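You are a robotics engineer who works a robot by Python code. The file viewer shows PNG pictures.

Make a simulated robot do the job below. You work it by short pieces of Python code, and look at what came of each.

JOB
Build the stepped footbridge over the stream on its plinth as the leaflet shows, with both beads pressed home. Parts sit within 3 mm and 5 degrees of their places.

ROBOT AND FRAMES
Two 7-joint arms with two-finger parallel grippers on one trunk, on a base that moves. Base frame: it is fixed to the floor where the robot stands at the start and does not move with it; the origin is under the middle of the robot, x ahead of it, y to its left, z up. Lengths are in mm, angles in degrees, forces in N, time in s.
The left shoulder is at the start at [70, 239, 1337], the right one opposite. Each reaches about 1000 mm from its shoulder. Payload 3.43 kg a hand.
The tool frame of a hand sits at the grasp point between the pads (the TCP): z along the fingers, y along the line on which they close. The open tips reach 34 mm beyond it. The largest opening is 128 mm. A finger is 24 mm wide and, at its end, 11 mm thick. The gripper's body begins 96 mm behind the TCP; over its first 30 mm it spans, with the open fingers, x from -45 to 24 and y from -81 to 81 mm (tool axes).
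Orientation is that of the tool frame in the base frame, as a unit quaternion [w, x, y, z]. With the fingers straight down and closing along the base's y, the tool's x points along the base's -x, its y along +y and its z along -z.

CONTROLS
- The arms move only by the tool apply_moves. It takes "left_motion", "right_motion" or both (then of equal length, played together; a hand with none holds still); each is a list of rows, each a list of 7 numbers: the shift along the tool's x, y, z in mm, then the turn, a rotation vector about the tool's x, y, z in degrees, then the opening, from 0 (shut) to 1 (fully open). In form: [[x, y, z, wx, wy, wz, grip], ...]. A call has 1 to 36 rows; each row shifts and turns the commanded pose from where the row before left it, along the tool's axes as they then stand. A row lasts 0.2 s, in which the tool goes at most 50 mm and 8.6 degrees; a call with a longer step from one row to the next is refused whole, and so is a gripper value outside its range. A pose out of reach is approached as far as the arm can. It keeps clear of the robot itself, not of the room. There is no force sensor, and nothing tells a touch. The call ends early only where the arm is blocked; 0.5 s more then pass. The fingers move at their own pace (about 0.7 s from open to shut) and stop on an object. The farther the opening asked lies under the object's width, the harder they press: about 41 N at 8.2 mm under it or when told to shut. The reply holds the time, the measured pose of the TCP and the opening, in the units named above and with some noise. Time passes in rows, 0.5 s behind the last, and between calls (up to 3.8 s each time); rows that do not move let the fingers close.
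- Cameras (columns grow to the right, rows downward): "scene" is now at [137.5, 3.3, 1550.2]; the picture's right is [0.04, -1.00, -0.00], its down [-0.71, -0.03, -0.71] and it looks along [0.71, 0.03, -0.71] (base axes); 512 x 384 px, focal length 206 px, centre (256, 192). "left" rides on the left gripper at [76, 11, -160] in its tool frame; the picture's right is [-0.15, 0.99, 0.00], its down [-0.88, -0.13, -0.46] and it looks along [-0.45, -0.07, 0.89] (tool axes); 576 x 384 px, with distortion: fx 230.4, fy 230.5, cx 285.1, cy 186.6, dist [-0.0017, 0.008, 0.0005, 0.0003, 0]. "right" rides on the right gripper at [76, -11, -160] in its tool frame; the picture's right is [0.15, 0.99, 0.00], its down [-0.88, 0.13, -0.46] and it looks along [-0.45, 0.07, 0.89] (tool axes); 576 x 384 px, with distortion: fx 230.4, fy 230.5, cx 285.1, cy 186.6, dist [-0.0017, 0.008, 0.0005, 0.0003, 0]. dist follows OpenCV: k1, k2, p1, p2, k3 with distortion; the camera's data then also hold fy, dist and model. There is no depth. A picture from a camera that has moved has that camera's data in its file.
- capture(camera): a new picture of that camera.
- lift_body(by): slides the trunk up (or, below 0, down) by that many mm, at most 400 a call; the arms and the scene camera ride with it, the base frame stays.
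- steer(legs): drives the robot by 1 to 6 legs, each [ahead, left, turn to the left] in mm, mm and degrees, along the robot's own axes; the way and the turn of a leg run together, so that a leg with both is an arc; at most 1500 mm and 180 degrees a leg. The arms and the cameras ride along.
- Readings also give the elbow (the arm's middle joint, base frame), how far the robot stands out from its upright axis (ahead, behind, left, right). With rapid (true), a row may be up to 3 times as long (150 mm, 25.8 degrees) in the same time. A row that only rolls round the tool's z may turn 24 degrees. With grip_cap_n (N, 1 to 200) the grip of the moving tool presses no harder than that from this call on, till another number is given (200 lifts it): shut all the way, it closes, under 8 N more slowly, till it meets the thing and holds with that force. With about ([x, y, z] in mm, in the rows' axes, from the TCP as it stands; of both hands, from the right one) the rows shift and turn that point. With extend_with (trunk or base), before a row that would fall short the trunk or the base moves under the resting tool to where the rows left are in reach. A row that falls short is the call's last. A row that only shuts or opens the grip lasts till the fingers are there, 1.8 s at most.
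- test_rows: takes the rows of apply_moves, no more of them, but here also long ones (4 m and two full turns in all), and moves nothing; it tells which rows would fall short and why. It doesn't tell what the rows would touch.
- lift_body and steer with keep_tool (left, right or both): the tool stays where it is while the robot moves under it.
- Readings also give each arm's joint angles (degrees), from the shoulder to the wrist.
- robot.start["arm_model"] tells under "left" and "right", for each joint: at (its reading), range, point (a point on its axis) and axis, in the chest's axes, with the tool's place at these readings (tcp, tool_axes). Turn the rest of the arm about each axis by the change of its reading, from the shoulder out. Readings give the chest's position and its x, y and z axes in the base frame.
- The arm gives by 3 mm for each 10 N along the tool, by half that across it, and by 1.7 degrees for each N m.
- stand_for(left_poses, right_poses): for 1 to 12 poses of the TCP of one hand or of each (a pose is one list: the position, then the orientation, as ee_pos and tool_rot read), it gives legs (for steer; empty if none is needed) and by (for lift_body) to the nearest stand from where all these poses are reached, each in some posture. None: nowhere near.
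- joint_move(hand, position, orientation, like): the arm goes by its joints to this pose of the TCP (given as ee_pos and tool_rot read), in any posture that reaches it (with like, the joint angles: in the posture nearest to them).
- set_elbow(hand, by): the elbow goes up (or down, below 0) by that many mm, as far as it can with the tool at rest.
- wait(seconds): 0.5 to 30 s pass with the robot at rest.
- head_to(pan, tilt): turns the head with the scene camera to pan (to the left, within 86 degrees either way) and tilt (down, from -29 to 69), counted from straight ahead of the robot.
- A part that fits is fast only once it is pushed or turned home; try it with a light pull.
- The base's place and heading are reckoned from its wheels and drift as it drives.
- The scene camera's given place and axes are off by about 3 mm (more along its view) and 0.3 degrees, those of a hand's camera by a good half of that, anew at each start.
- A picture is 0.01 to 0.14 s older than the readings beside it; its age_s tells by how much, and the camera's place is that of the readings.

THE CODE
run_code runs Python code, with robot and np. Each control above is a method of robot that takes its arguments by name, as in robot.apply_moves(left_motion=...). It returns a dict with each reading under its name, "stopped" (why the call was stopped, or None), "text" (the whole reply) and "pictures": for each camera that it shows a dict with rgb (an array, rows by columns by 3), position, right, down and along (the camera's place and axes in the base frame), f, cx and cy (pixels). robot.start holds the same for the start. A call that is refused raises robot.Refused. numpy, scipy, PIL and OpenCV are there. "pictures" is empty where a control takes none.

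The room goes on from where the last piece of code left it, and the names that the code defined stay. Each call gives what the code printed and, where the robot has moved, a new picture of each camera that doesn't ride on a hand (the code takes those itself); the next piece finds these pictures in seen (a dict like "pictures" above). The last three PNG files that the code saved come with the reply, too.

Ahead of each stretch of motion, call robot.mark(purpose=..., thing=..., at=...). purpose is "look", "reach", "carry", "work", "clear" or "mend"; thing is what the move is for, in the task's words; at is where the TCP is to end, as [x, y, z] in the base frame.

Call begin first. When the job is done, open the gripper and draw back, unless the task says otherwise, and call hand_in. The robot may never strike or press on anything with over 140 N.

Request:
begin()

```text
The code runs in /workdir/runs/start0.
time_s: 0.0
left_ee_pos: [485.9, 188.8, 1044.6]
left_tool_rot: [-0.001, 0.0, 1.0, 0.001]
left_width: 127.9
left_joint angles: [59.6, 39.8, -60.4, 125.1, -104.7, 109.9, -103.4]
left_elbow: [378.5, 491.9, 1174.6]
right_ee_pos: [566.2, -254.6, 1037.3]
right_tool_rot: [0.0, 0.0, 1.0, 0.0]
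right_width: 127.8
right_joint angles: [55.7, 41.3, -51.0, 110.5, -110.0, 111.3, -123.4]
right_elbow: [362.3, -501.6, 1166.1]
trunk travel left (down, up): [-818.0, 122.0]
robot x, y, heading: [-2.5, -0.1, -0.0]
stands out: [622.0, 299.0, 574.0, 588.0]
chest position: [6.9, -1.0, 1337.2]
chest axes: [[1.0, 0.0, -0.004], [0.0, 1.0, 0.0002], [0.004, -0.0002, 1.0]]
head pan, tilt: [2.5, 44.9]
at 0 s; pictures: scene
```

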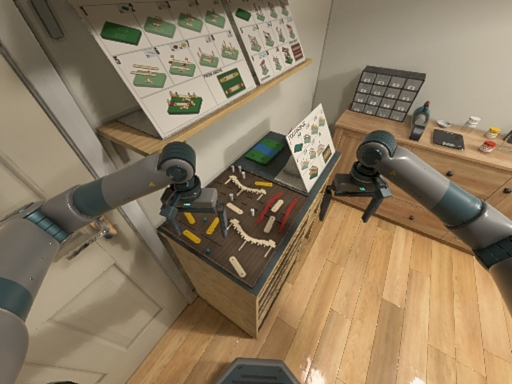

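```python
from PIL import Image
import cv2, json
print(robot.start.keys())
for k,v in robot.start.items():
    if k not in('pictures',): print(k, v)
def save(p,name,scale=2):
    im=Image.fromarray(p['rgb'])
    im=im.resize((im.width*scale,im.height*scale),Image.LANCZOS)
    im.save(name)
pics={}
for c in ['scene','left','right']:
    r=robot.capture(camera=c)
    p=r['pictures'][c]
    pics[c]=p
    print(c,{k:v for k,v in p.items() if k!='rgb'})
    save(p,f'{c}0.png',3 if c=='scene' else 2)
```

```text
dict_keys(['stopped', 'text', 'time_s', 'left_ee_pos', 'left_tool_rot', 'left_width', 'left_joint angles', 'left_elbow', 'right_ee_pos', 'right_tool_rot', 'right_width', 'right_joint angles', 'right_elbow', 'trunk travel left (down, up)', 'robot x, y, heading', 'stands out', 'chest position', 'chest axes', 'head pan, tilt', 'pictures', 'arm_model'])
stopped None
text time_s: 0.0
left_ee_pos: [485.9, 188.8, 1044.6]
left_tool_rot: [-0.001, 0.0, 1.0, 0.001]
left_width: 127.9
left_joint angles: [59.6, 39.8, -60.4, 125.1, -104.7, 109.9, -103.4]
left_elbow: [378.5, 491.9, 1174.6]
right_ee_pos: [566.2, -254.6, 1037.3]
right_tool_rot: [0.0, 0.0, 1.0, 0.0]
right_width: 127.8
right_joint angles: [55.7, 41.3, -51.0, 110.5, -110.0, 111.3, -123.4]
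right_elbow: [362.3, -501.6, 1166.1]
trunk travel left (down, up): [-818.0, 122.0]
robot x, y, heading: [-2.5, -0.1, -0.0]
stands out: [622.0, 299.0, 574.0, 588.0]
chest position: [6.9, -1.0, 1337.2]
chest axes: [[1.0, 0.0, -0.004], [0.0, 1.0, 0.0002], [0.004, -0.0002, 1.0]]
head pan, tilt: [2.5, 44.9]
time_s 0.0
left_ee_pos [485.9, 188.8, 1044.6]
left_tool_rot [-0.001, 0.0, 1.0, 0.001]
left_width 127.9
left_joint angles [59.6, 39.8, -60.4, 125.1, -104.7, 109.9, -103.4]
left_elbow [378.5, 491.9, 1174.6]
right_ee_pos [566.2, -254.6, 1037.3]
right_tool_rot [0.0, 0.0, 1.0, 0.0]
right_width 127.8
right_joint angles [55.7, 41.3, -51.0, 110.5, -110.0, 111.3, -123.4]
right_elbow [362.3, -501.6, 1166.1]
trunk travel left (down, up) [-818.0, 122.0]
robot x, y, heading [-2.5, -0.1, -0.0]
stands out [622.0, 299.0, 574.0, 588.0]
chest position [6.9, -1.0, 1337.2]
chest axes [[1.0, 0.0, -0.004], [0.0, 1.0, 0.0002], [0.004, -0.0002, 1.0]]
head pan, tilt [2.5, 44.9]
arm_model {'left': {'at': [59.59, 39.8, -60.41, 125.06, -104.69, 109.92, -103.4], 'range': [[-66.0, 170.0], [-23.0, 147.0], [-147.0, 147.0], [2.0, 144.0], [-164.0, 164.0], [-115.0, 115.0], [-172.0, 172.0]], 'point': [[64.7, 163.5, 0.6], [64.7, 239.6, 0.6], [150.1, 321.9, -49.1], [373.0, 492.0, -160.1], [427.7, 398.1, -130.8], [477.0, 188.8, -52.5], [477.4, 188.8, -107.5]], 'axis': [[0.0, -1.0, 0.0002], [0.5028, 0.0001, 0.8644], [-0.6641, -0.6401, 0.3864], [-0.164, -0.3795, -0.9105], [-0.2155, 0.9145, -0.3423], [0.9727, 0.2318, 0.0067], [-0.0069, 0.0001, 1.0]], 'slides': [False, False, False, False, False, False, False], 'tcp': [478.6, 188.8, -288.5], 'tool_axes': [[-1.0, -0.0001, -0.0069], [-0.0001, 1.0, -0.0001], [0.0069, -0.0001, -1.0]]}, 'right': {'at': [55.72, 41.27, -51.0, 110.49, -109.98, 111.31, -123.38], 'range': [[-66.0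, 170.0], [-23.0, 147.0], [-147.0, 147.0], [2.0, 144.0], [-164.0, 164.0], [-115.0, 115.0], [-172.0, 172.0]], 'point': [[64.7, -163.1, 0.6], [64.7, -239.2, 0.7], [144.7, -324.0, -53.4], [356.9, -502.7, -171.9], [439.7, -432.4, -142.6], [556.4, -254.3, -58.7], [556.8, -254.3, -113.7]], 'axis': [[0.0, -1.0, 0.0002], [-0.5599, -0.0001, -0.8286], [0.6228, -0.6596, -0.4207], [0.0913, -0.4728, 0.8764], [0.5099, 0.7781, 0.3667], [-0.835, 0.5501, -0.0061], [0.0071, -0.0004, -1.0]], 'slides': [False, False, False, False, False, False, False], 'tcp': [558.1, -254.4, -294.7], 'tool_axes': [[-1.0, -0.0001, -0.0071], [-0.0001, 1.0, -0.0004], [0.0071, -0.0004, -1.0]]}}
scene {'position': array([ 137.5,    3.3, 1550.2]), 'right': array([ 4.280e-02, -9.991e-01, -3.000e-04]), 'down': array([-0.7076, -0.0301, -0.706 ]), 'along': array([ 0.7054,  0.0305, -0.7082]), 'f': 206.1, 'cx': 256.0, 'cy': 192.0, 'age_s': 0.101}
left {'position': array([ 412. ,  198.9, 1205.8]), 'right': array([ 1.464e-01,  9.892e-01, -6.000e-04]), 'down': array([ 0.8805, -0.1301,  0.4559]), 'along': array([ 0.4509, -0.0673, -0.89  ]), 'f': 230.4, 'cx': 285.1, 'cy': 186.6, 'fy': 230.5, 'dist': array([-0.0017,  0.008 ,  0.0005,  0.0003,  0.    ]), 'model': 'radial', 'age_s': 0.129}
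right {'position': array([ 489.1, -265.6, 1196.9]), 'right': array([-1.474e-01,  9.891e-01, -9.000e-04]), 'down': array([0.8804, 0.1317, 0.4556]), 'along': array([ 0.4508,  0.0664, -0.8902]), 'f': 230.4, 'cx': 285.1, 'cy': 186.6, 'fy': 230.5, 'dist': array([-0.0017,  0.008 ,  0.0005,  0.0003,  0.    ]), 'model': 'radial', 'age_s': 0.113}
at 0 s; pictures: scene0.png, left0.png, right0.png
```

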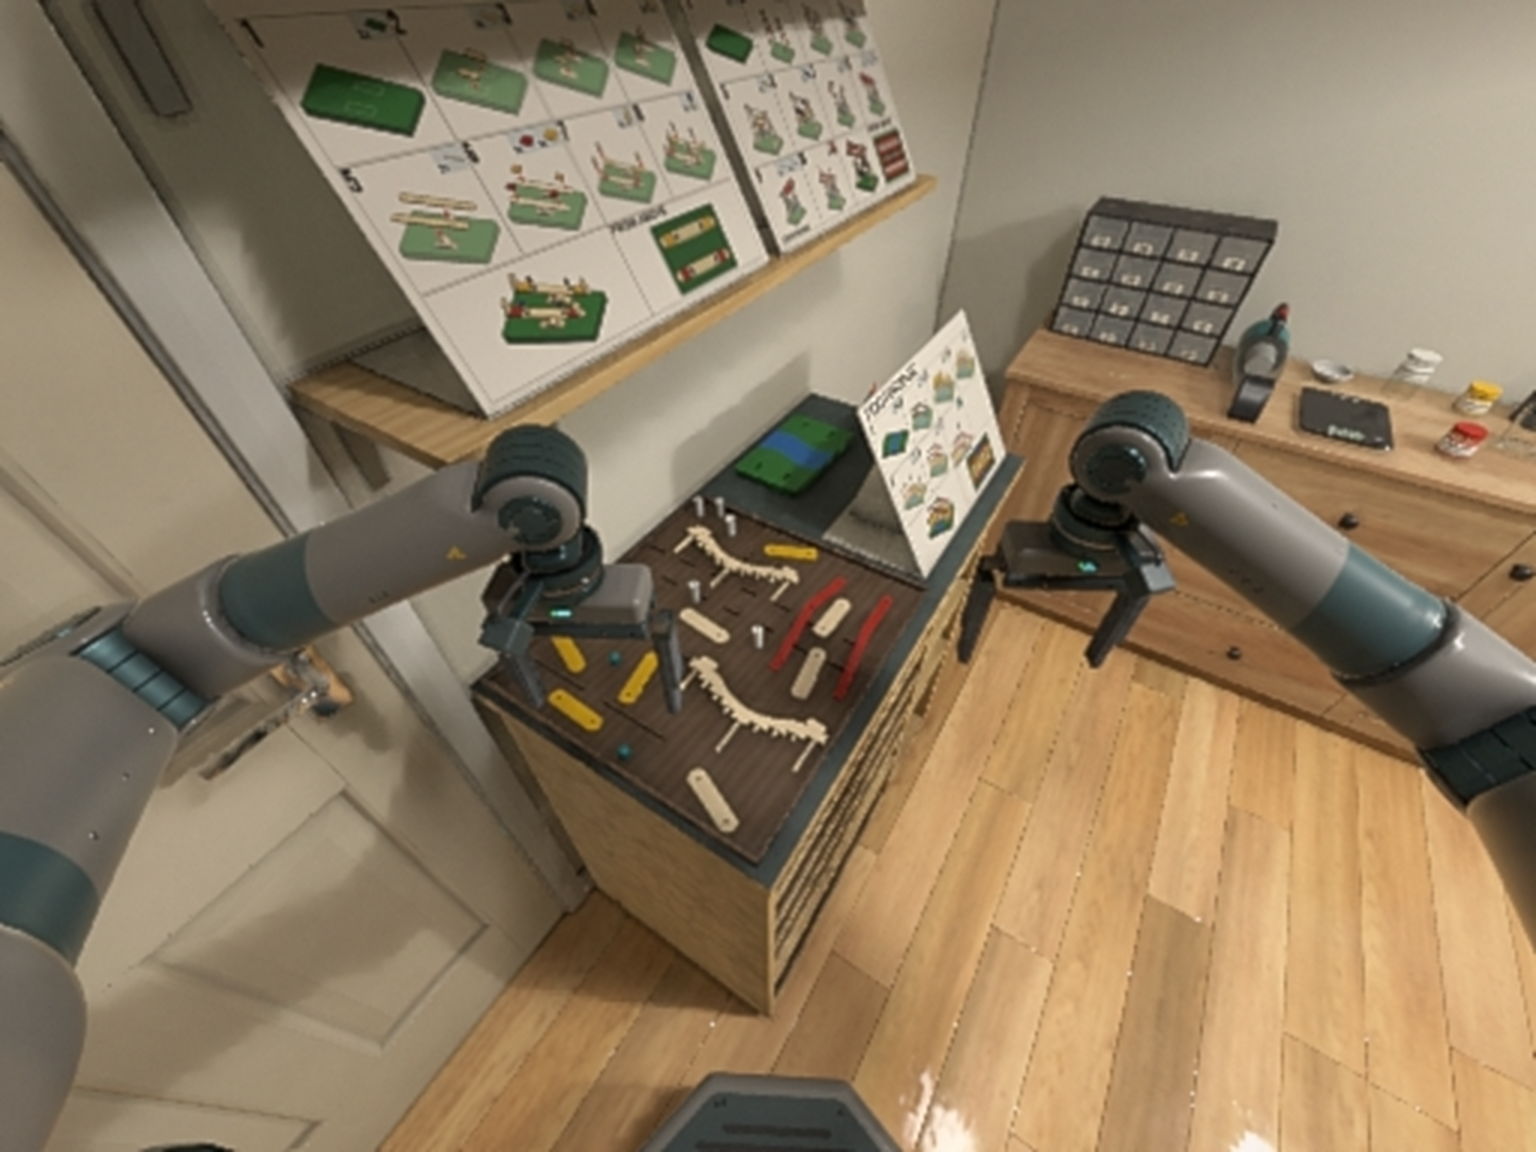

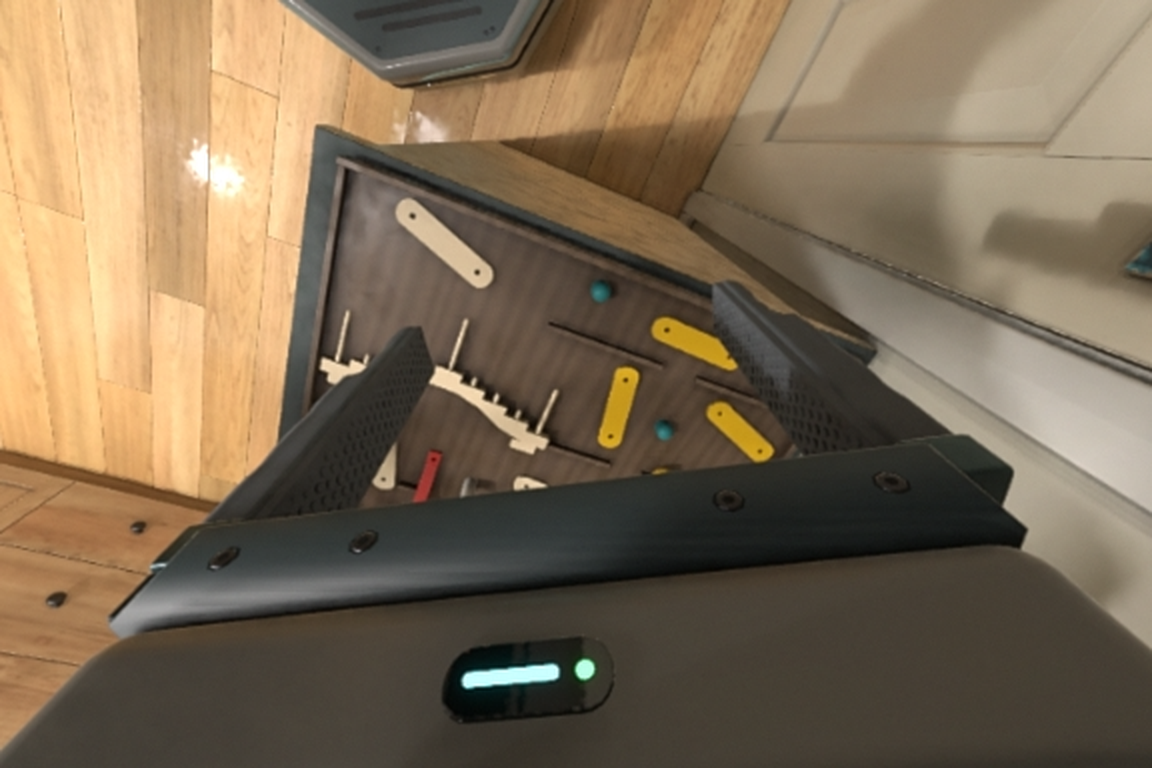

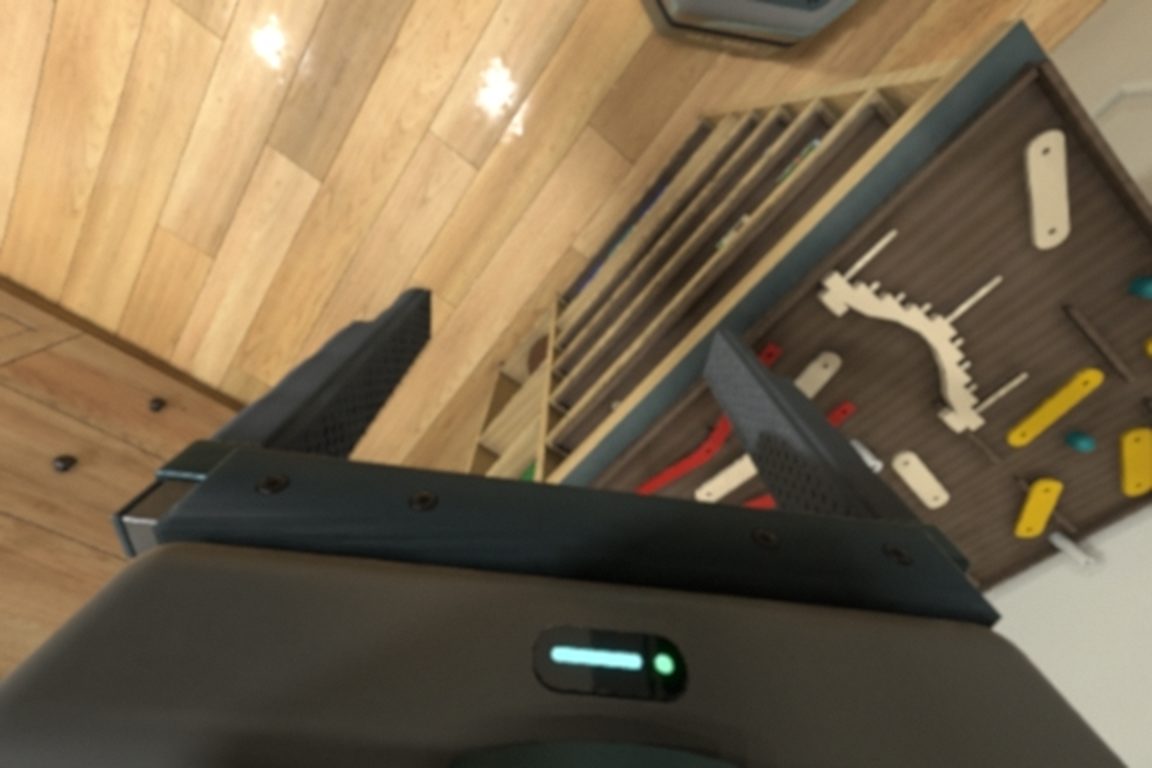

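```python
from scipy.spatial.transform import Rotation as Rot
def ray(p,u,v):
    f=p['f']; fy=p.get('fy',f)
    if 'dist' in p:
        K=np.array([[f,0,p['cx']],[0,fy,p['cy']],[0,0,1]])
        x,y=cv2.undistortPoints(np.array([[[u,v]]],float),K,np.array(p['dist'],float))[0,0]
    else:
        x=(u-p['cx'])/f; y=(v-p['cy'])/fy
    d=x*p['right']+y*p['down']+p['along']
    return np.array(p['position'],float), d/np.linalg.norm(d)
def onz(p,u,v,z):
    o,d=ray(p,u,v); return o+d*(z-o[2])/d[2]
def tri(obs):
    A=np.zeros((3,3));b=np.zeros(3)
    rs=[ray(*o) for o in obs]
    for o,d in rs:
        M=np.eye(3)-np.outer(d,d);A+=M;b+=M@o
    X=np.linalg.solve(A,b)
    return X,[round(float(np.linalg.norm(np.cross(X-o,d))),1) for o,d in rs]
def proj(p,X):
    X=np.atleast_2d(np.array(X,float))-p['position']
    x=X@p['right'];y=X@p['down'];z=X@p['along']
    x=x/z;y=y/z
    if 'dist' in p:
        k1,k2,p1,p2,k3=p['dist'];r2=x*x+y*y
        g=1+k1*r2+k2*r2**2+k3*r2**3
        x,y=x*g+2*p1*x*y+p2*(r2+2*x*x), y*g+p1*(r2+2*y*y)+2*p2*x*y
    return np.stack([x*p['f']+p['cx'],y*p.get('fy',p['f'])+p['cy']],1)
np.set_printoptions(precision=1,suppress=True)
S,L,R=pics['scene'],pics['left'],pics['right']
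def s3(u,v): return (S,(u+.5)/3-.5,(v+.5)/3-.5)
def l2(u,v): return (L,(u+.5)/2-.5,(v+.5)/2-.5)
def r2(u,v): return (R,(u+.5)/2-.5,(v+.5)/2-.5)
print('bead1',tri([s3(625,751),l2(601,291),r2(1144,288)]))
print('bead2',tri([s3(616,658),l2(665,430),r2(1080,442)]))
print('hole',tri([s3(728,822),l2(412,215),r2(1046,151)]))
print('corner',tri([s3(771,886),l2(317,125),r2(1022,20)]))
X,_=tri([s3(771,886),l2(317,125),r2(1022,20)])
z=X[2]
for n,(u,v) in dict(c1=(771,886),c2=(473,686),c3=(1024,458),c4=(812,394),plinth=(795,452),leafL=(925,579),leafR=(1004,460)).items():
    print(n,onz(*s3(u,v),z))
print('floor',onz(*s3(770,1015),0), onz(*s3(1000,600),0), onz(*s3(1420,770),0))
```

```text
bead1 (array([530.3, 206.2, 829.8]), [1.5, 1.4, 0.3])
bead2 (array([675.2, 250.3, 832.8]), [2.4, 1.8, 1.3])
hole (array([447.3,  67.4, 829.4]), [2.7, 0.9, 2.6])
corner (array([378.8,  13.8, 820.5]), [2.2, 2.6, 1.8])
c1 [379.5  11.7 820.5]
c2 [628.5 444.6 820.5]
c3 [1232.8 -475.7  820.5]
c4 [1478.9  -40.7  820.5]
plinth [1234.6   -3.7  820.5]
leafL [ 870.6 -224.3  820.5]
leafR [1223.8 -432.9  820.5]
floor [399.5  13.    0. ] [1604.3 -722.4    0. ] [ 1021.3 -1717.      0. ]
at 0 s; pictures: none, as the robot has not moved
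```

```python
a=np.radians(-29.7); U=np.array([np.cos(a),np.sin(a),0]); V=np.array([-np.sin(a),np.cos(a),0]); O=np.array([379,12,0.])
def tob(X): X=np.array(X)-O; return np.array([X@U,X@V,X[2]])
def onplane(o,n,d0):
    p,d=ray(*o); t=(d0-(p-O)@n)/(d@n); return p+t*d
bl=tob(onz(*s3(925,579),820)); br=tob(onz(*s3(1004,460),820)); print(bl,br)
print('TL',tob(onplane(s3(858,408),U,bl[0])),'TR',tob(onplane(s3(962,311),U,br[0])))
print('wedge back',tob(onz(*s3(822,537),820)))
print('wall floor',tob(onz(*s3(570,912),0)))
for vw in (520,560):
    sb=tob(onplane(s3(290,385),V,vw)); print('shelf back',sb)
    print('front',tob(onz(*s3(437,467),sb[2])),tob(onz(*s3(935,180),sb[2])), 'poster',tob(onz(*s3(488,417),sb[2])))
for uv in [(737,466),(795,490),(853,427),(798,412)]: print('plinth',tob(onz(*s3(*uv),840)))
for uv in [(480,682),(758,862),(930,588),(700,495)]: print('tray',tob(onz(*s3(*uv),835)))
im=Image.fromarray(S['rgb']).crop((220,90,350,210)).resize((1170,1080),Image.BICUBIC); im.save('a.png')
```

```text
[544.7  38.4 820. ] [955.   32.2 820. ]
TL [ 544.7  192.4 1089. ] TR [ 955.   183.8 1090.7]
wedge back [546.2 234.  820. ]
wall floor [-61.3 504.4   0. ]
shelf back [   3.9  520.  1274.9]
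front [  -7.6  297.1 1274.9] [1010.   294.5 1274.9] poster [  62.3  322.6 1274.9]
shelf back [  16.8  560.  1257.9]
front [   4.6  323.3 1257.9] [1085.1  320.6 1257.9] poster [  78.9  350.4 1257.9]
plinth [622.4 468.2 840. ]
plinth [616.1 331.7 840. ]
plinth [873.  338.8 840. ]
plinth [863.8 469.6 840. ]
tray [  7.9 484.2 835. ]
tray [ 10.2  23.2 835. ]
tray [514.4  20.5 835. ]
tray [513.5 478.5 835. ]
at 0 s; pictures: a.png
```

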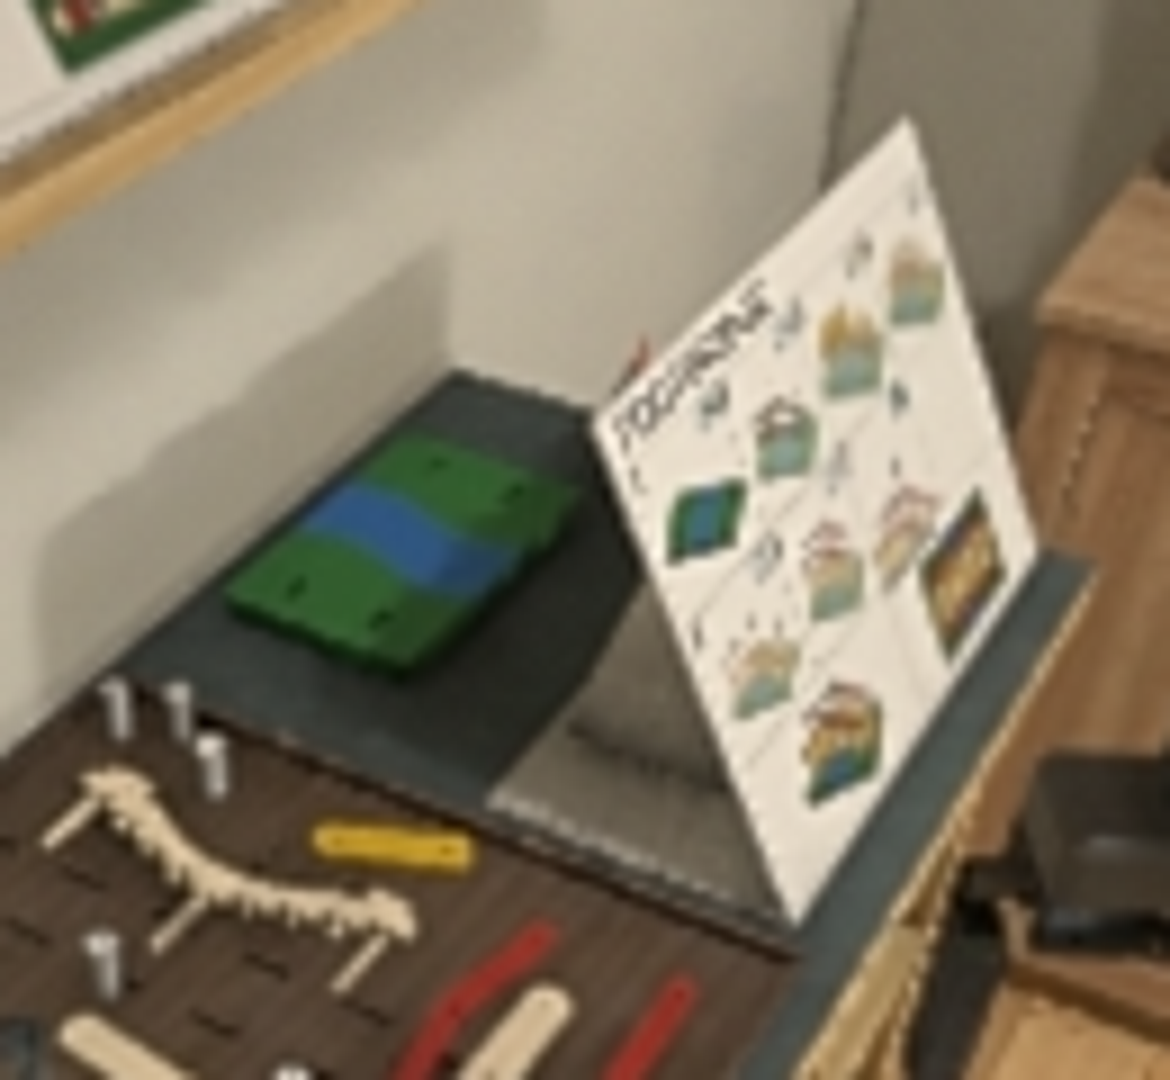

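```python
robot.mark(purpose="look",thing="floor in front of the bench",at=[566,-255,1037])
r=robot.head_to(pan=-65,tilt=50)
p=robot.capture(camera='scene')['pictures']['scene']; save(p,'a.png',2)
print(r['text'])
```

```text
time_s: 1.8
left_ee_pos: [486.1, 188.6, 1044.8]
left_tool_rot: [-0.001, 0.0, 1.0, 0.001]
left_width: 127.9
left_joint angles: [59.6, 39.8, -60.4, 125.0, -104.6, 110.0, -103.4]
left_elbow: [378.5, 491.9, 1174.6]
right_ee_pos: [566.5, -254.9, 1037.3]
right_tool_rot: [-0.001, 0.0, 1.0, 0.0]
right_width: 127.8
right_joint angles: [55.7, 41.3, -51.0, 110.4, -109.9, 111.3, -123.4]
right_elbow: [361.9, -499.9, 1162.1]
trunk travel left (down, up): [-818.0, 122.0]
robot x, y, heading: [-2.5, -0.1, -0.0]
stands out: [622.0, 299.0, 573.0, 589.0]
chest position: [6.9, -1.0, 1337.2]
chest axes: [[1.0, 0.0, -0.004], [0.0, 1.0, 0.0002], [0.004, -0.0002, 1.0]]
head pan, tilt: [-64.9, 50.1]
at 2 s; pictures: scene, a.png
```

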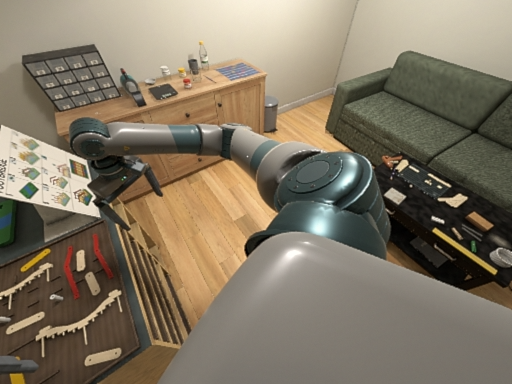

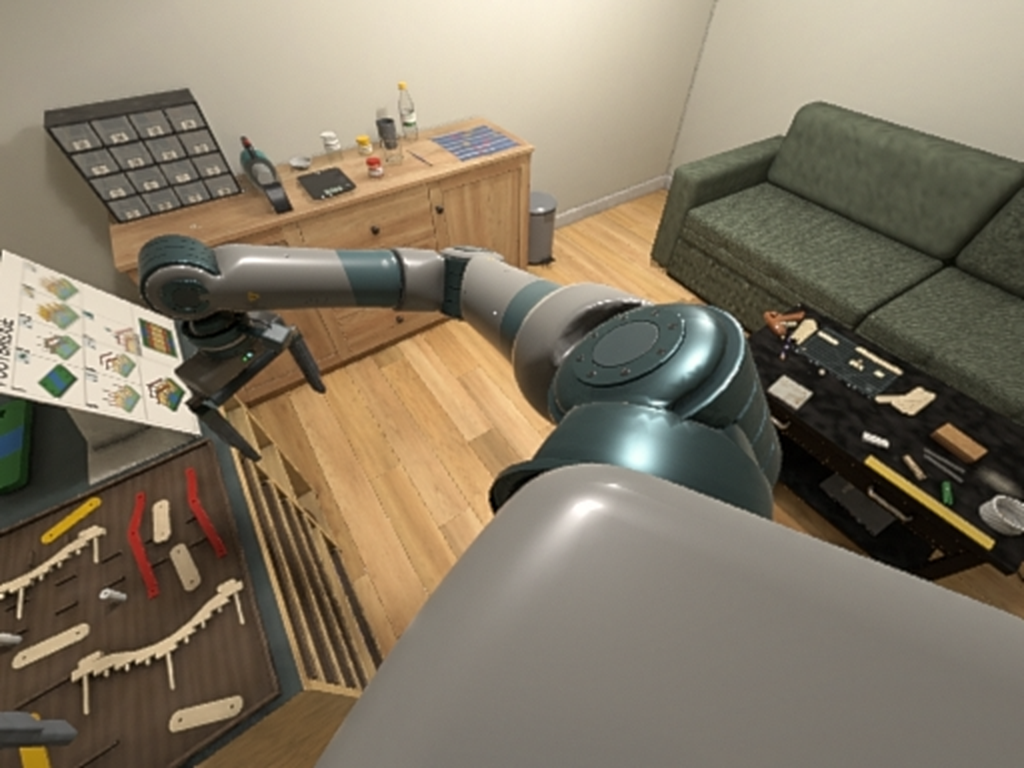

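```python
S2=p
for uv in [(750,340),(1000,560),(800,305)]:
    X=onz(S2,uv[0]/2,uv[1]/2,430); print(X,tob(X))
X=onz(S2,880/2,570/2,0); print(X,tob(X))
# base front
for zz in (150,200,250,300):
    print(zz,onz(*s3(708,1075),zz),onz(*s3(845,1078),zz), onz(*l2(398,85),zz), onz(*l2(520,65),zz))
print(tob([0,0,0]))
```

```text
[ -260.6 -1505.7   430. ] [  196.4 -1635.3   430. ]
[-923.3 -913.6  430. ] [ -672.6 -1449.2   430. ]
[ -432.5 -1819.3   430. ] [  202.5 -1992.7   430. ]
[ -917.7 -1015.8     0. ] [ -617.1 -1535.3     0. ]
150 [281.4 118.3 150. ] [ 287.7 -124.3  150. ] [ 272.5 -121.4  150. ] [275.1 120.2 150. ]
200 [276.3 114.2 200. ] [ 282.3 -119.8  200. ] [ 279.1 -106.2  200. ] [281.6 123.9 200. ]
250 [271.2 110.  250. ] [ 276.9 -115.2  250. ] [285.7 -91.1 250. ] [288.1 127.6 250. ]
300 [266.  105.9 300. ] [ 271.6 -110.7  300. ] [292.3 -75.9 300. ] [294.6 131.4 300. ]
[-323.3 -198.2    0. ]
at 2 s; pictures: none, as the robot has not moved
```

```python
st=dict(r)
def upd(r):
    global st
    for k,v in r.items():
        if k not in('pictures',): st[k]=v
    if r.get('stopped'): print('STOPPED:',r['stopped'])
    return r
def q2R(q): return Rot.from_quat([q[1],q[2],q[3],q[0]]).as_matrix()
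def R2q(Rm):
    q=Rot.from_matrix(Rm).as_quat(); return [float(q[3]),float(q[0]),float(q[1]),float(q[2])]
def pose(h): return np.array(st[h+'_ee_pos'],float), q2R(st[h+'_tool_rot'])
grip={'left':1.0,'right':1.0}
def mkrows(p0,R0,g0,way,step=45,astep=8.0):
    # way: list of (p,R,g[,step]); straight legs
    rows=[];p=p0.copy();Rm=R0.copy();g=g0
    for w in way:
        p1=np.array(w[0],float);R1=w[1];g1=g if w[2] is None else w[2]; s=w[3] if len(w)>3 else step
        rv=Rot.from_matrix(Rm.T@R1).as_rotvec()
        n=max(1,int(np.ceil(max(np.linalg.norm(p1-p)/s,np.degrees(np.linalg.norm(rv))/astep))))
        dp=(p1-p)/n; dR=Rot.from_rotvec(rv/n).as_matrix()
        for i in range(n):
            rows.append([float(x) for x in list(Rm.T@dp)+list(np.degrees(rv/n))]+[float(g+(g1-g)*(i+1)/n)])
            Rm=Rm@dR
        p=p1;g=g1
    return rows
pR,RR=pose('right')
rows=mkrows(pR,RR,1.0,[([290,-450,1020],RR,1.0)])
t=robot.test_rows(right_motion=rows); print(t['text'])
```

```text
every row is in reach
at 2 s; pictures: scene
```

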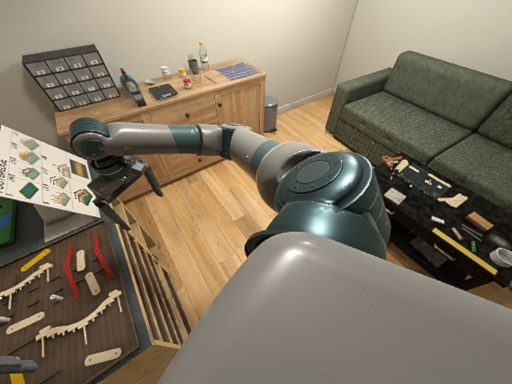

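```python
robot.mark(purpose="reach",thing="stand in front of the bench with the footbridge parts",at=[1132,-544,1020])
upd(robot.apply_moves(right_motion=rows))
r=upd(robot.steer(legs=[[0,-505,60.3]]))
print(r['text']); x,y,h=st['robot x, y, heading']; print(tob([x,y,0]))
```

```text
time_s: 7.7
left_ee_pos: [321.6, 98.2, 1043.5]
left_tool_rot: [0.0, -0.499, 0.866, 0.0]
left_width: 127.9
left_joint angles: [59.5, 39.8, -60.5, 124.7, -104.8, 109.8, -103.8]
left_elbow: [5.8, 156.5, 1175.7]
right_ee_pos: [773.5, -398.1, 1019.7]
right_tool_rot: [-0.002, -0.499, 0.867, 0.0]
right_width: 127.8
right_joint angles: [38.0, 99.8, -62.9, 144.2, -105.9, 69.5, -130.7]
right_elbow: [842.9, -705.1, 1383.1]
trunk travel left (down, up): [-819.0, 121.0]
robot x, y, heading: [238.0, -417.4, 59.7]
stands out: [535.0, 299.0, 574.0, 744.0]
chest position: [242.9, -415.4, 1337.6]
chest axes: [[0.5023, 0.8647, -0.0024], [-0.8647, 0.5023, 0.0001], [0.0012, 0.002, 1.0]]
head pan, tilt: [-64.9, 50.1]
cut short: leg 1
[  90.3 -442.9    0. ]
at 8 s; pictures: scene
```

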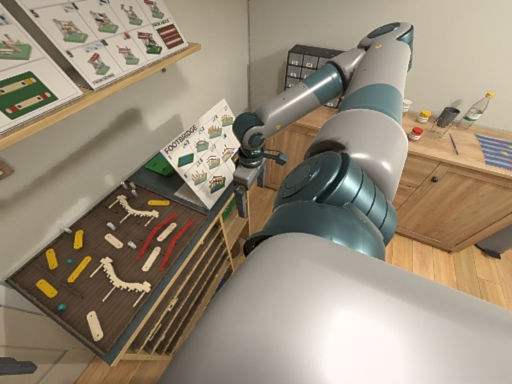

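```python
S3=seen['scene']
robot.mark(purpose="look",thing="parts, leaflet and plinth",at=st['right_ee_pos'])
upd(robot.head_to(pan=-10,tilt=42))
def cap(c,n=1):
    ps=[robot.capture(camera=c)['pictures'][c] for i in range(n)]
    p=dict(ps[-1]); 
    p['rgbf']=np.mean([q['rgb'].astype(float) for q in ps],0)
    p['rgb']=np.clip(p['rgbf']+.5,0,255).astype(np.uint8)
    for k in('position','right','down','along'): p[k]=np.mean([q[k] for q in ps],0)
    return p
S4=cap('scene',4); save(S4,'a.png',3)
```

```text
at 9 s; pictures: scene, a.png
```

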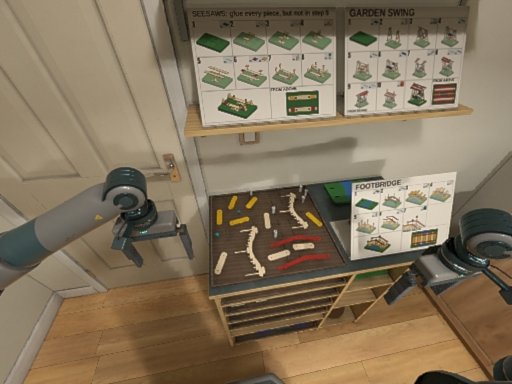

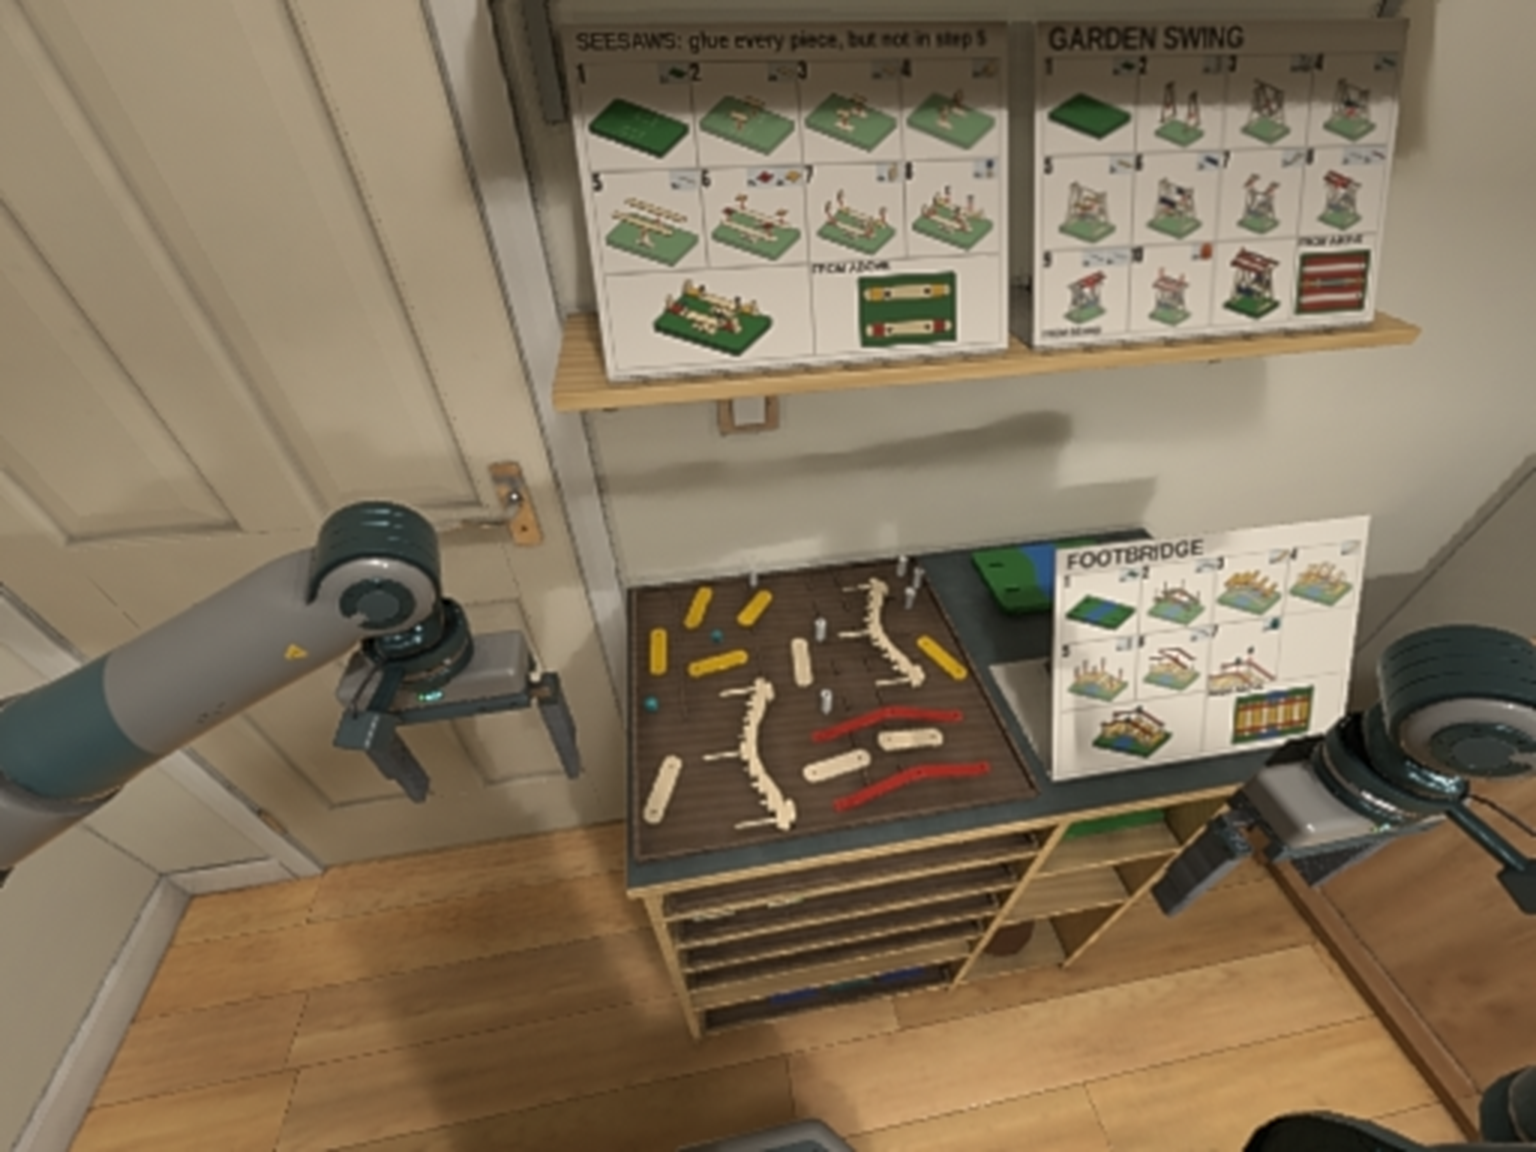

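```python
def s4(u,v): return (S4,(u+.5)/3-.5,(v+.5)/3-.5)
for n,a_,b_ in [('shelf FL bottom',(440,472),(559,411)),('shelf FR bottom',(934,187),(1414,342)),('shelf FR top',(937,178),(1421,329)),('shelf BL',(290,385),(566,316)),('leaf TL',(858,408),(1057,547)),('leaf TR',(962,311),(1371,516)),('leaf BL',(925,579),(1053,780)),('c1',(771,886),(628,889)),('c4',(812,394),(1143,529)),('plinth BL',(737,464),(973,551)),('bead',(625,751),(652,703)),('bead2',(616,658),(717,635))]:
    X,e=tri([s3(*a_),s4(*b_)]); print(n,tob(X),e)
print(tob(onz(*s4(1275,862),0)),tob(onz(*s4(1470,1110),0)))
im=Image.fromarray(S4['rgb']).crop((320,160,470,270)).resize((1200,880),Image.BICUBIC); im.save('a.png')
```

```text
shelf FL bottom [   3.9  320.7 1251.6] [2.3, 2.3]
shelf FR bottom [1047.2  306.8 1253.8] [1.8, 1.8]
shelf FR top [1032.6  299.2 1272.5] [0.7, 0.7]
shelf BL [   4.8  522.6 1275.1] [1.3, 1.3]
leaf TL [ 556.8  197.5 1081.4] [0.1, 0.1]
leaf TR [1015.8  199.5 1065.3] [1.4, 1.4]
leaf BL [553.7  40.8 811.9] [0.7, 0.7]
c1 [  2.9   2.1 814.9] [1.3, 1.3]
c4 [1025.7  522.7  793.7] [0.4, 0.4]
plinth BL [631.2 474.2 837.1] [0.2, 0.2]
bead [ 41.5 251.4 821.1] [3.0, 3.0]
bead2 [149.4 364.4 821.7] [3.4, 3.4]
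[1464.9  115.2   -0. ] [1467.4 -362.9    0. ]
at 9 s; pictures: a.png
```

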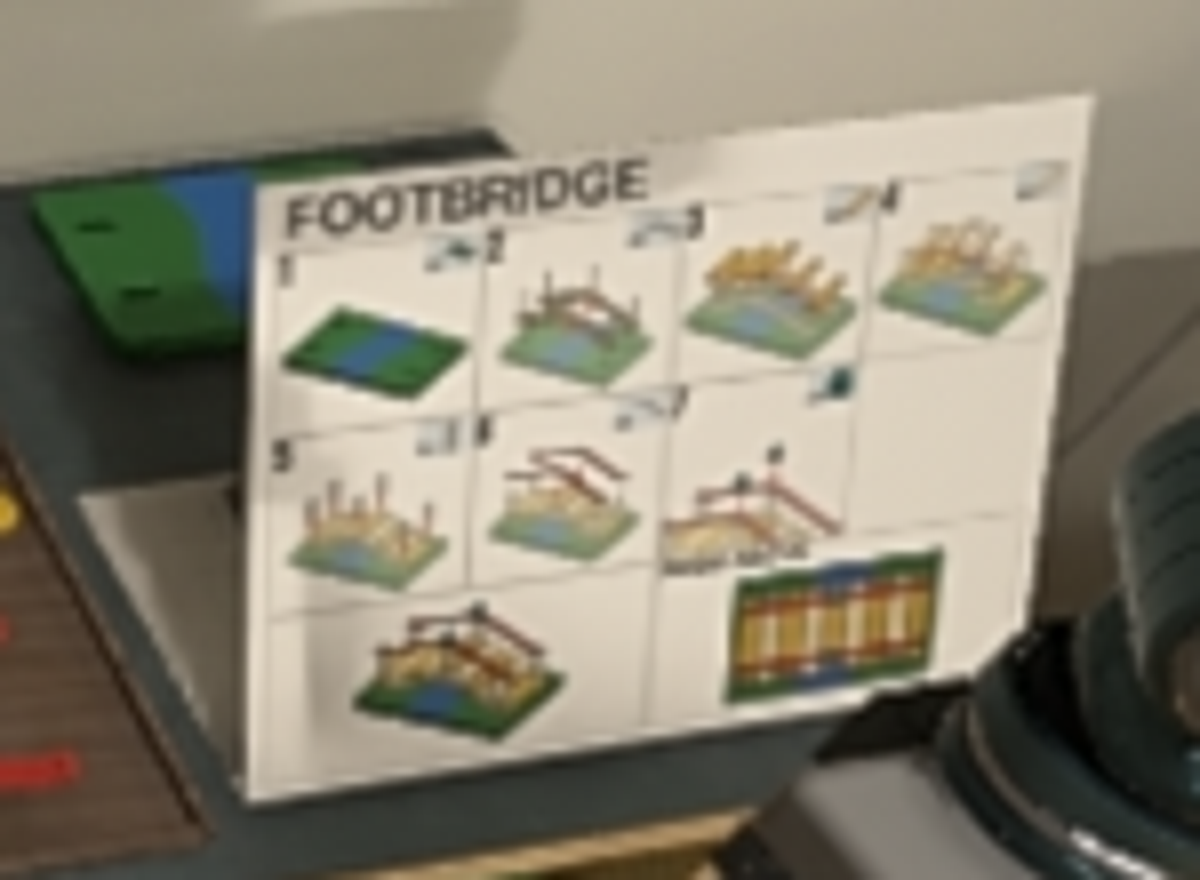

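```python
R1=cap('right',4); L1=cap('left',4)
def saver(p,name,scale=2,box=None,rot=True):
    im=Image.fromarray(p['rgb'])
    if box: im=im.crop(box)
    im=im.resize((int(im.width*scale),int(im.height*scale)),Image.BICUBIC)
    if rot: im=im.rotate(180)
    im.save(name)
saver(R1,'a.png'); saver(L1,'b.png')
def ortho(p,z,u0,u1,v0,v1,res=0.5,O_=None,key='rgb',interp=cv2.INTER_CUBIC):
    O_=O if O_ is None else O_
    us=np.arange(u0,u1,res); vs=np.arange(v1,v0,-res)
    uu,vv=np.meshgrid(us,vs)
    X=O_+uu.reshape(-1,1)*U+vv.reshape(-1,1)*V+np.array([0,0,z])
    px=proj(p,X).astype(np.float32)
    return np.clip(cv2.remap(p[key].astype(np.float32),px[:,0].reshape(uu.shape),px[:,1].reshape(uu.shape),interp),0,255).astype(np.uint8)
Image.fromarray(ortho(S4,822,-20,580,-20,520)).save('c.png')
```

```text
at 9 s; pictures: a.png, b.png, c.png
```

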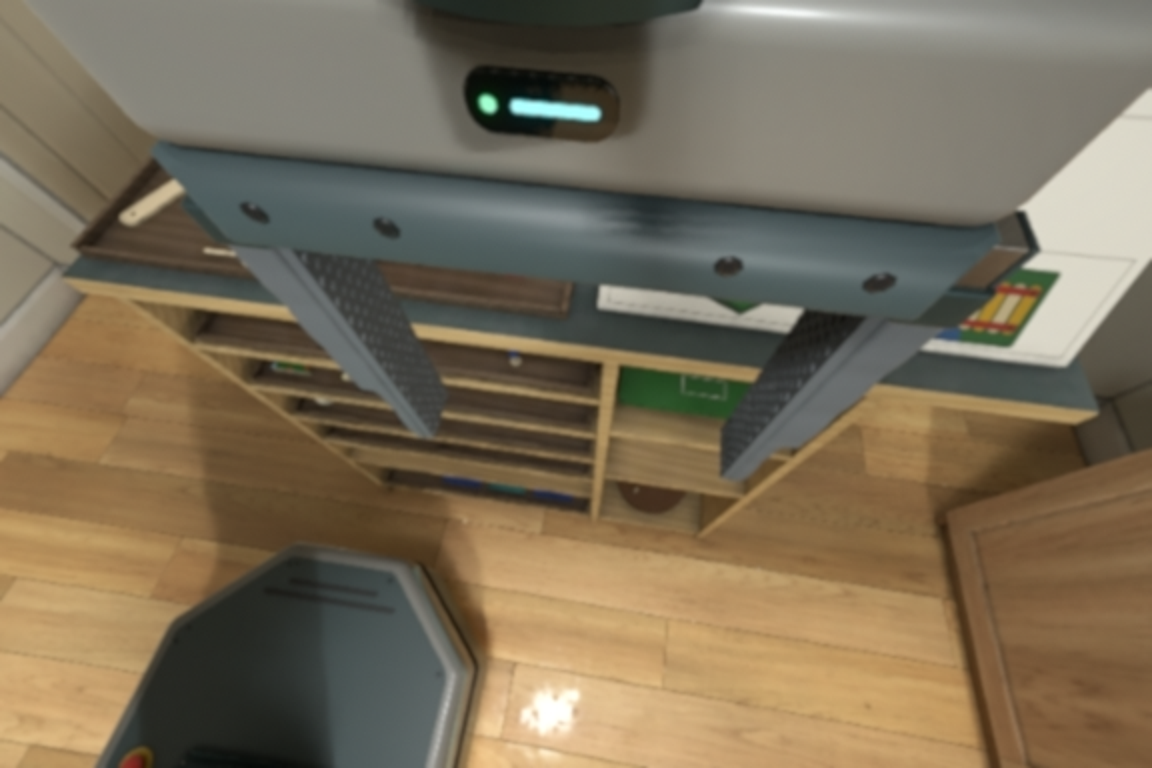

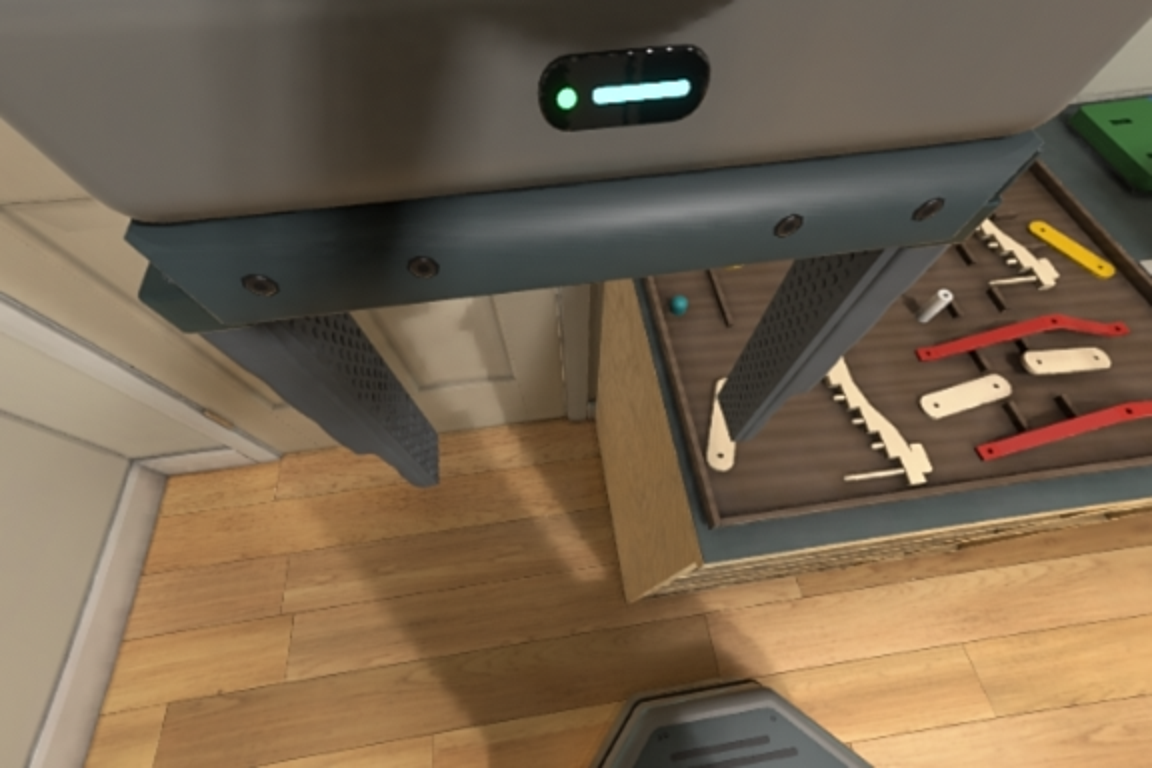

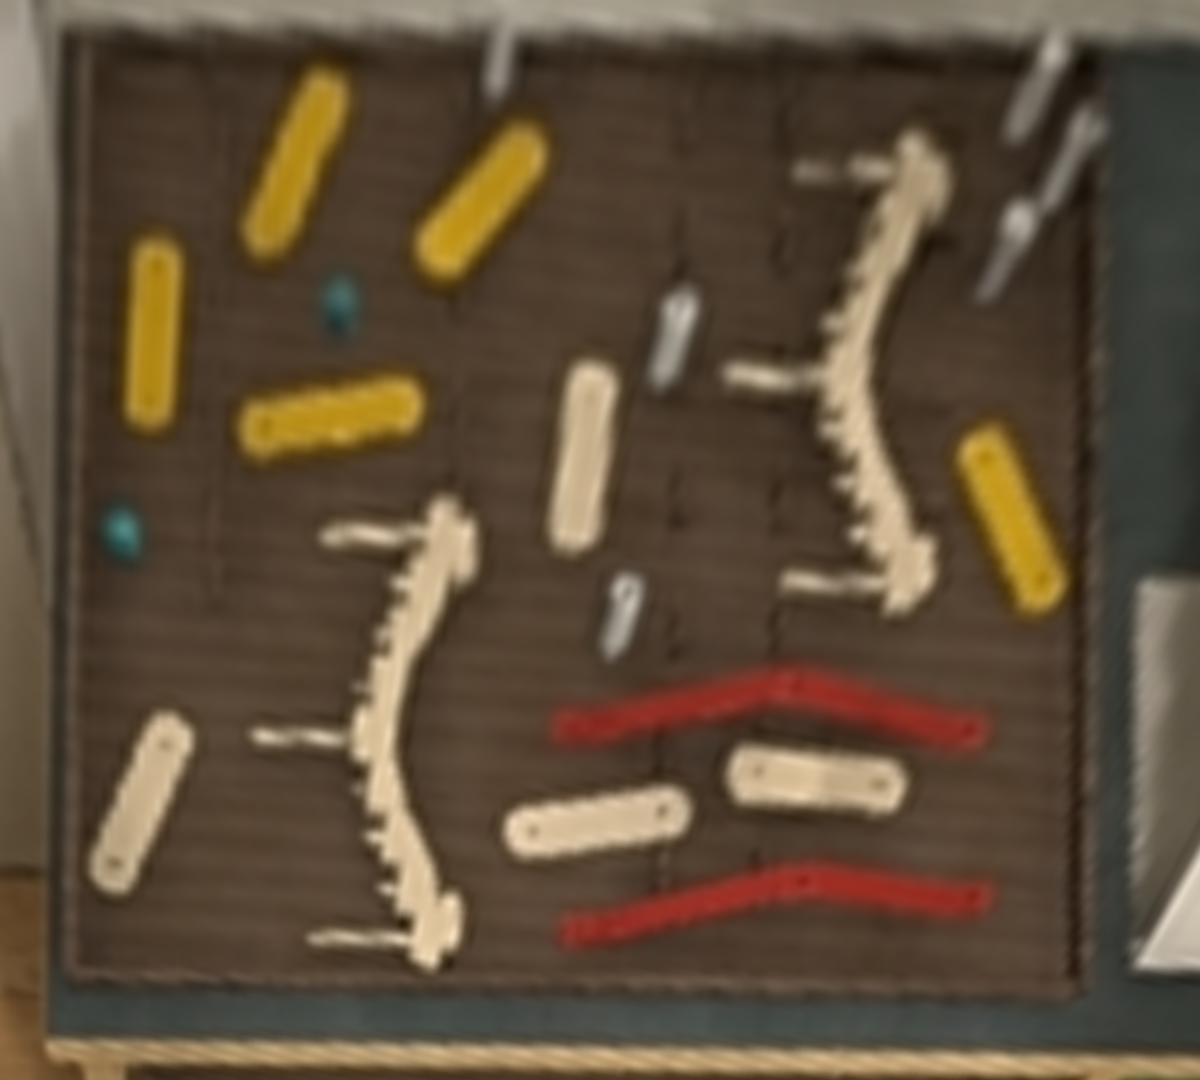

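```python
saver(L1,'a.png',5,(0,105,260,320))
saver(L,'b.png',4.5,(150,70,420,260),rot=False)
Image.fromarray(ortho(L,826,-20,330,-20,420,0.35)).save('c.png')
```

```text
at 9 s; pictures: a.png, b.png, c.png
```

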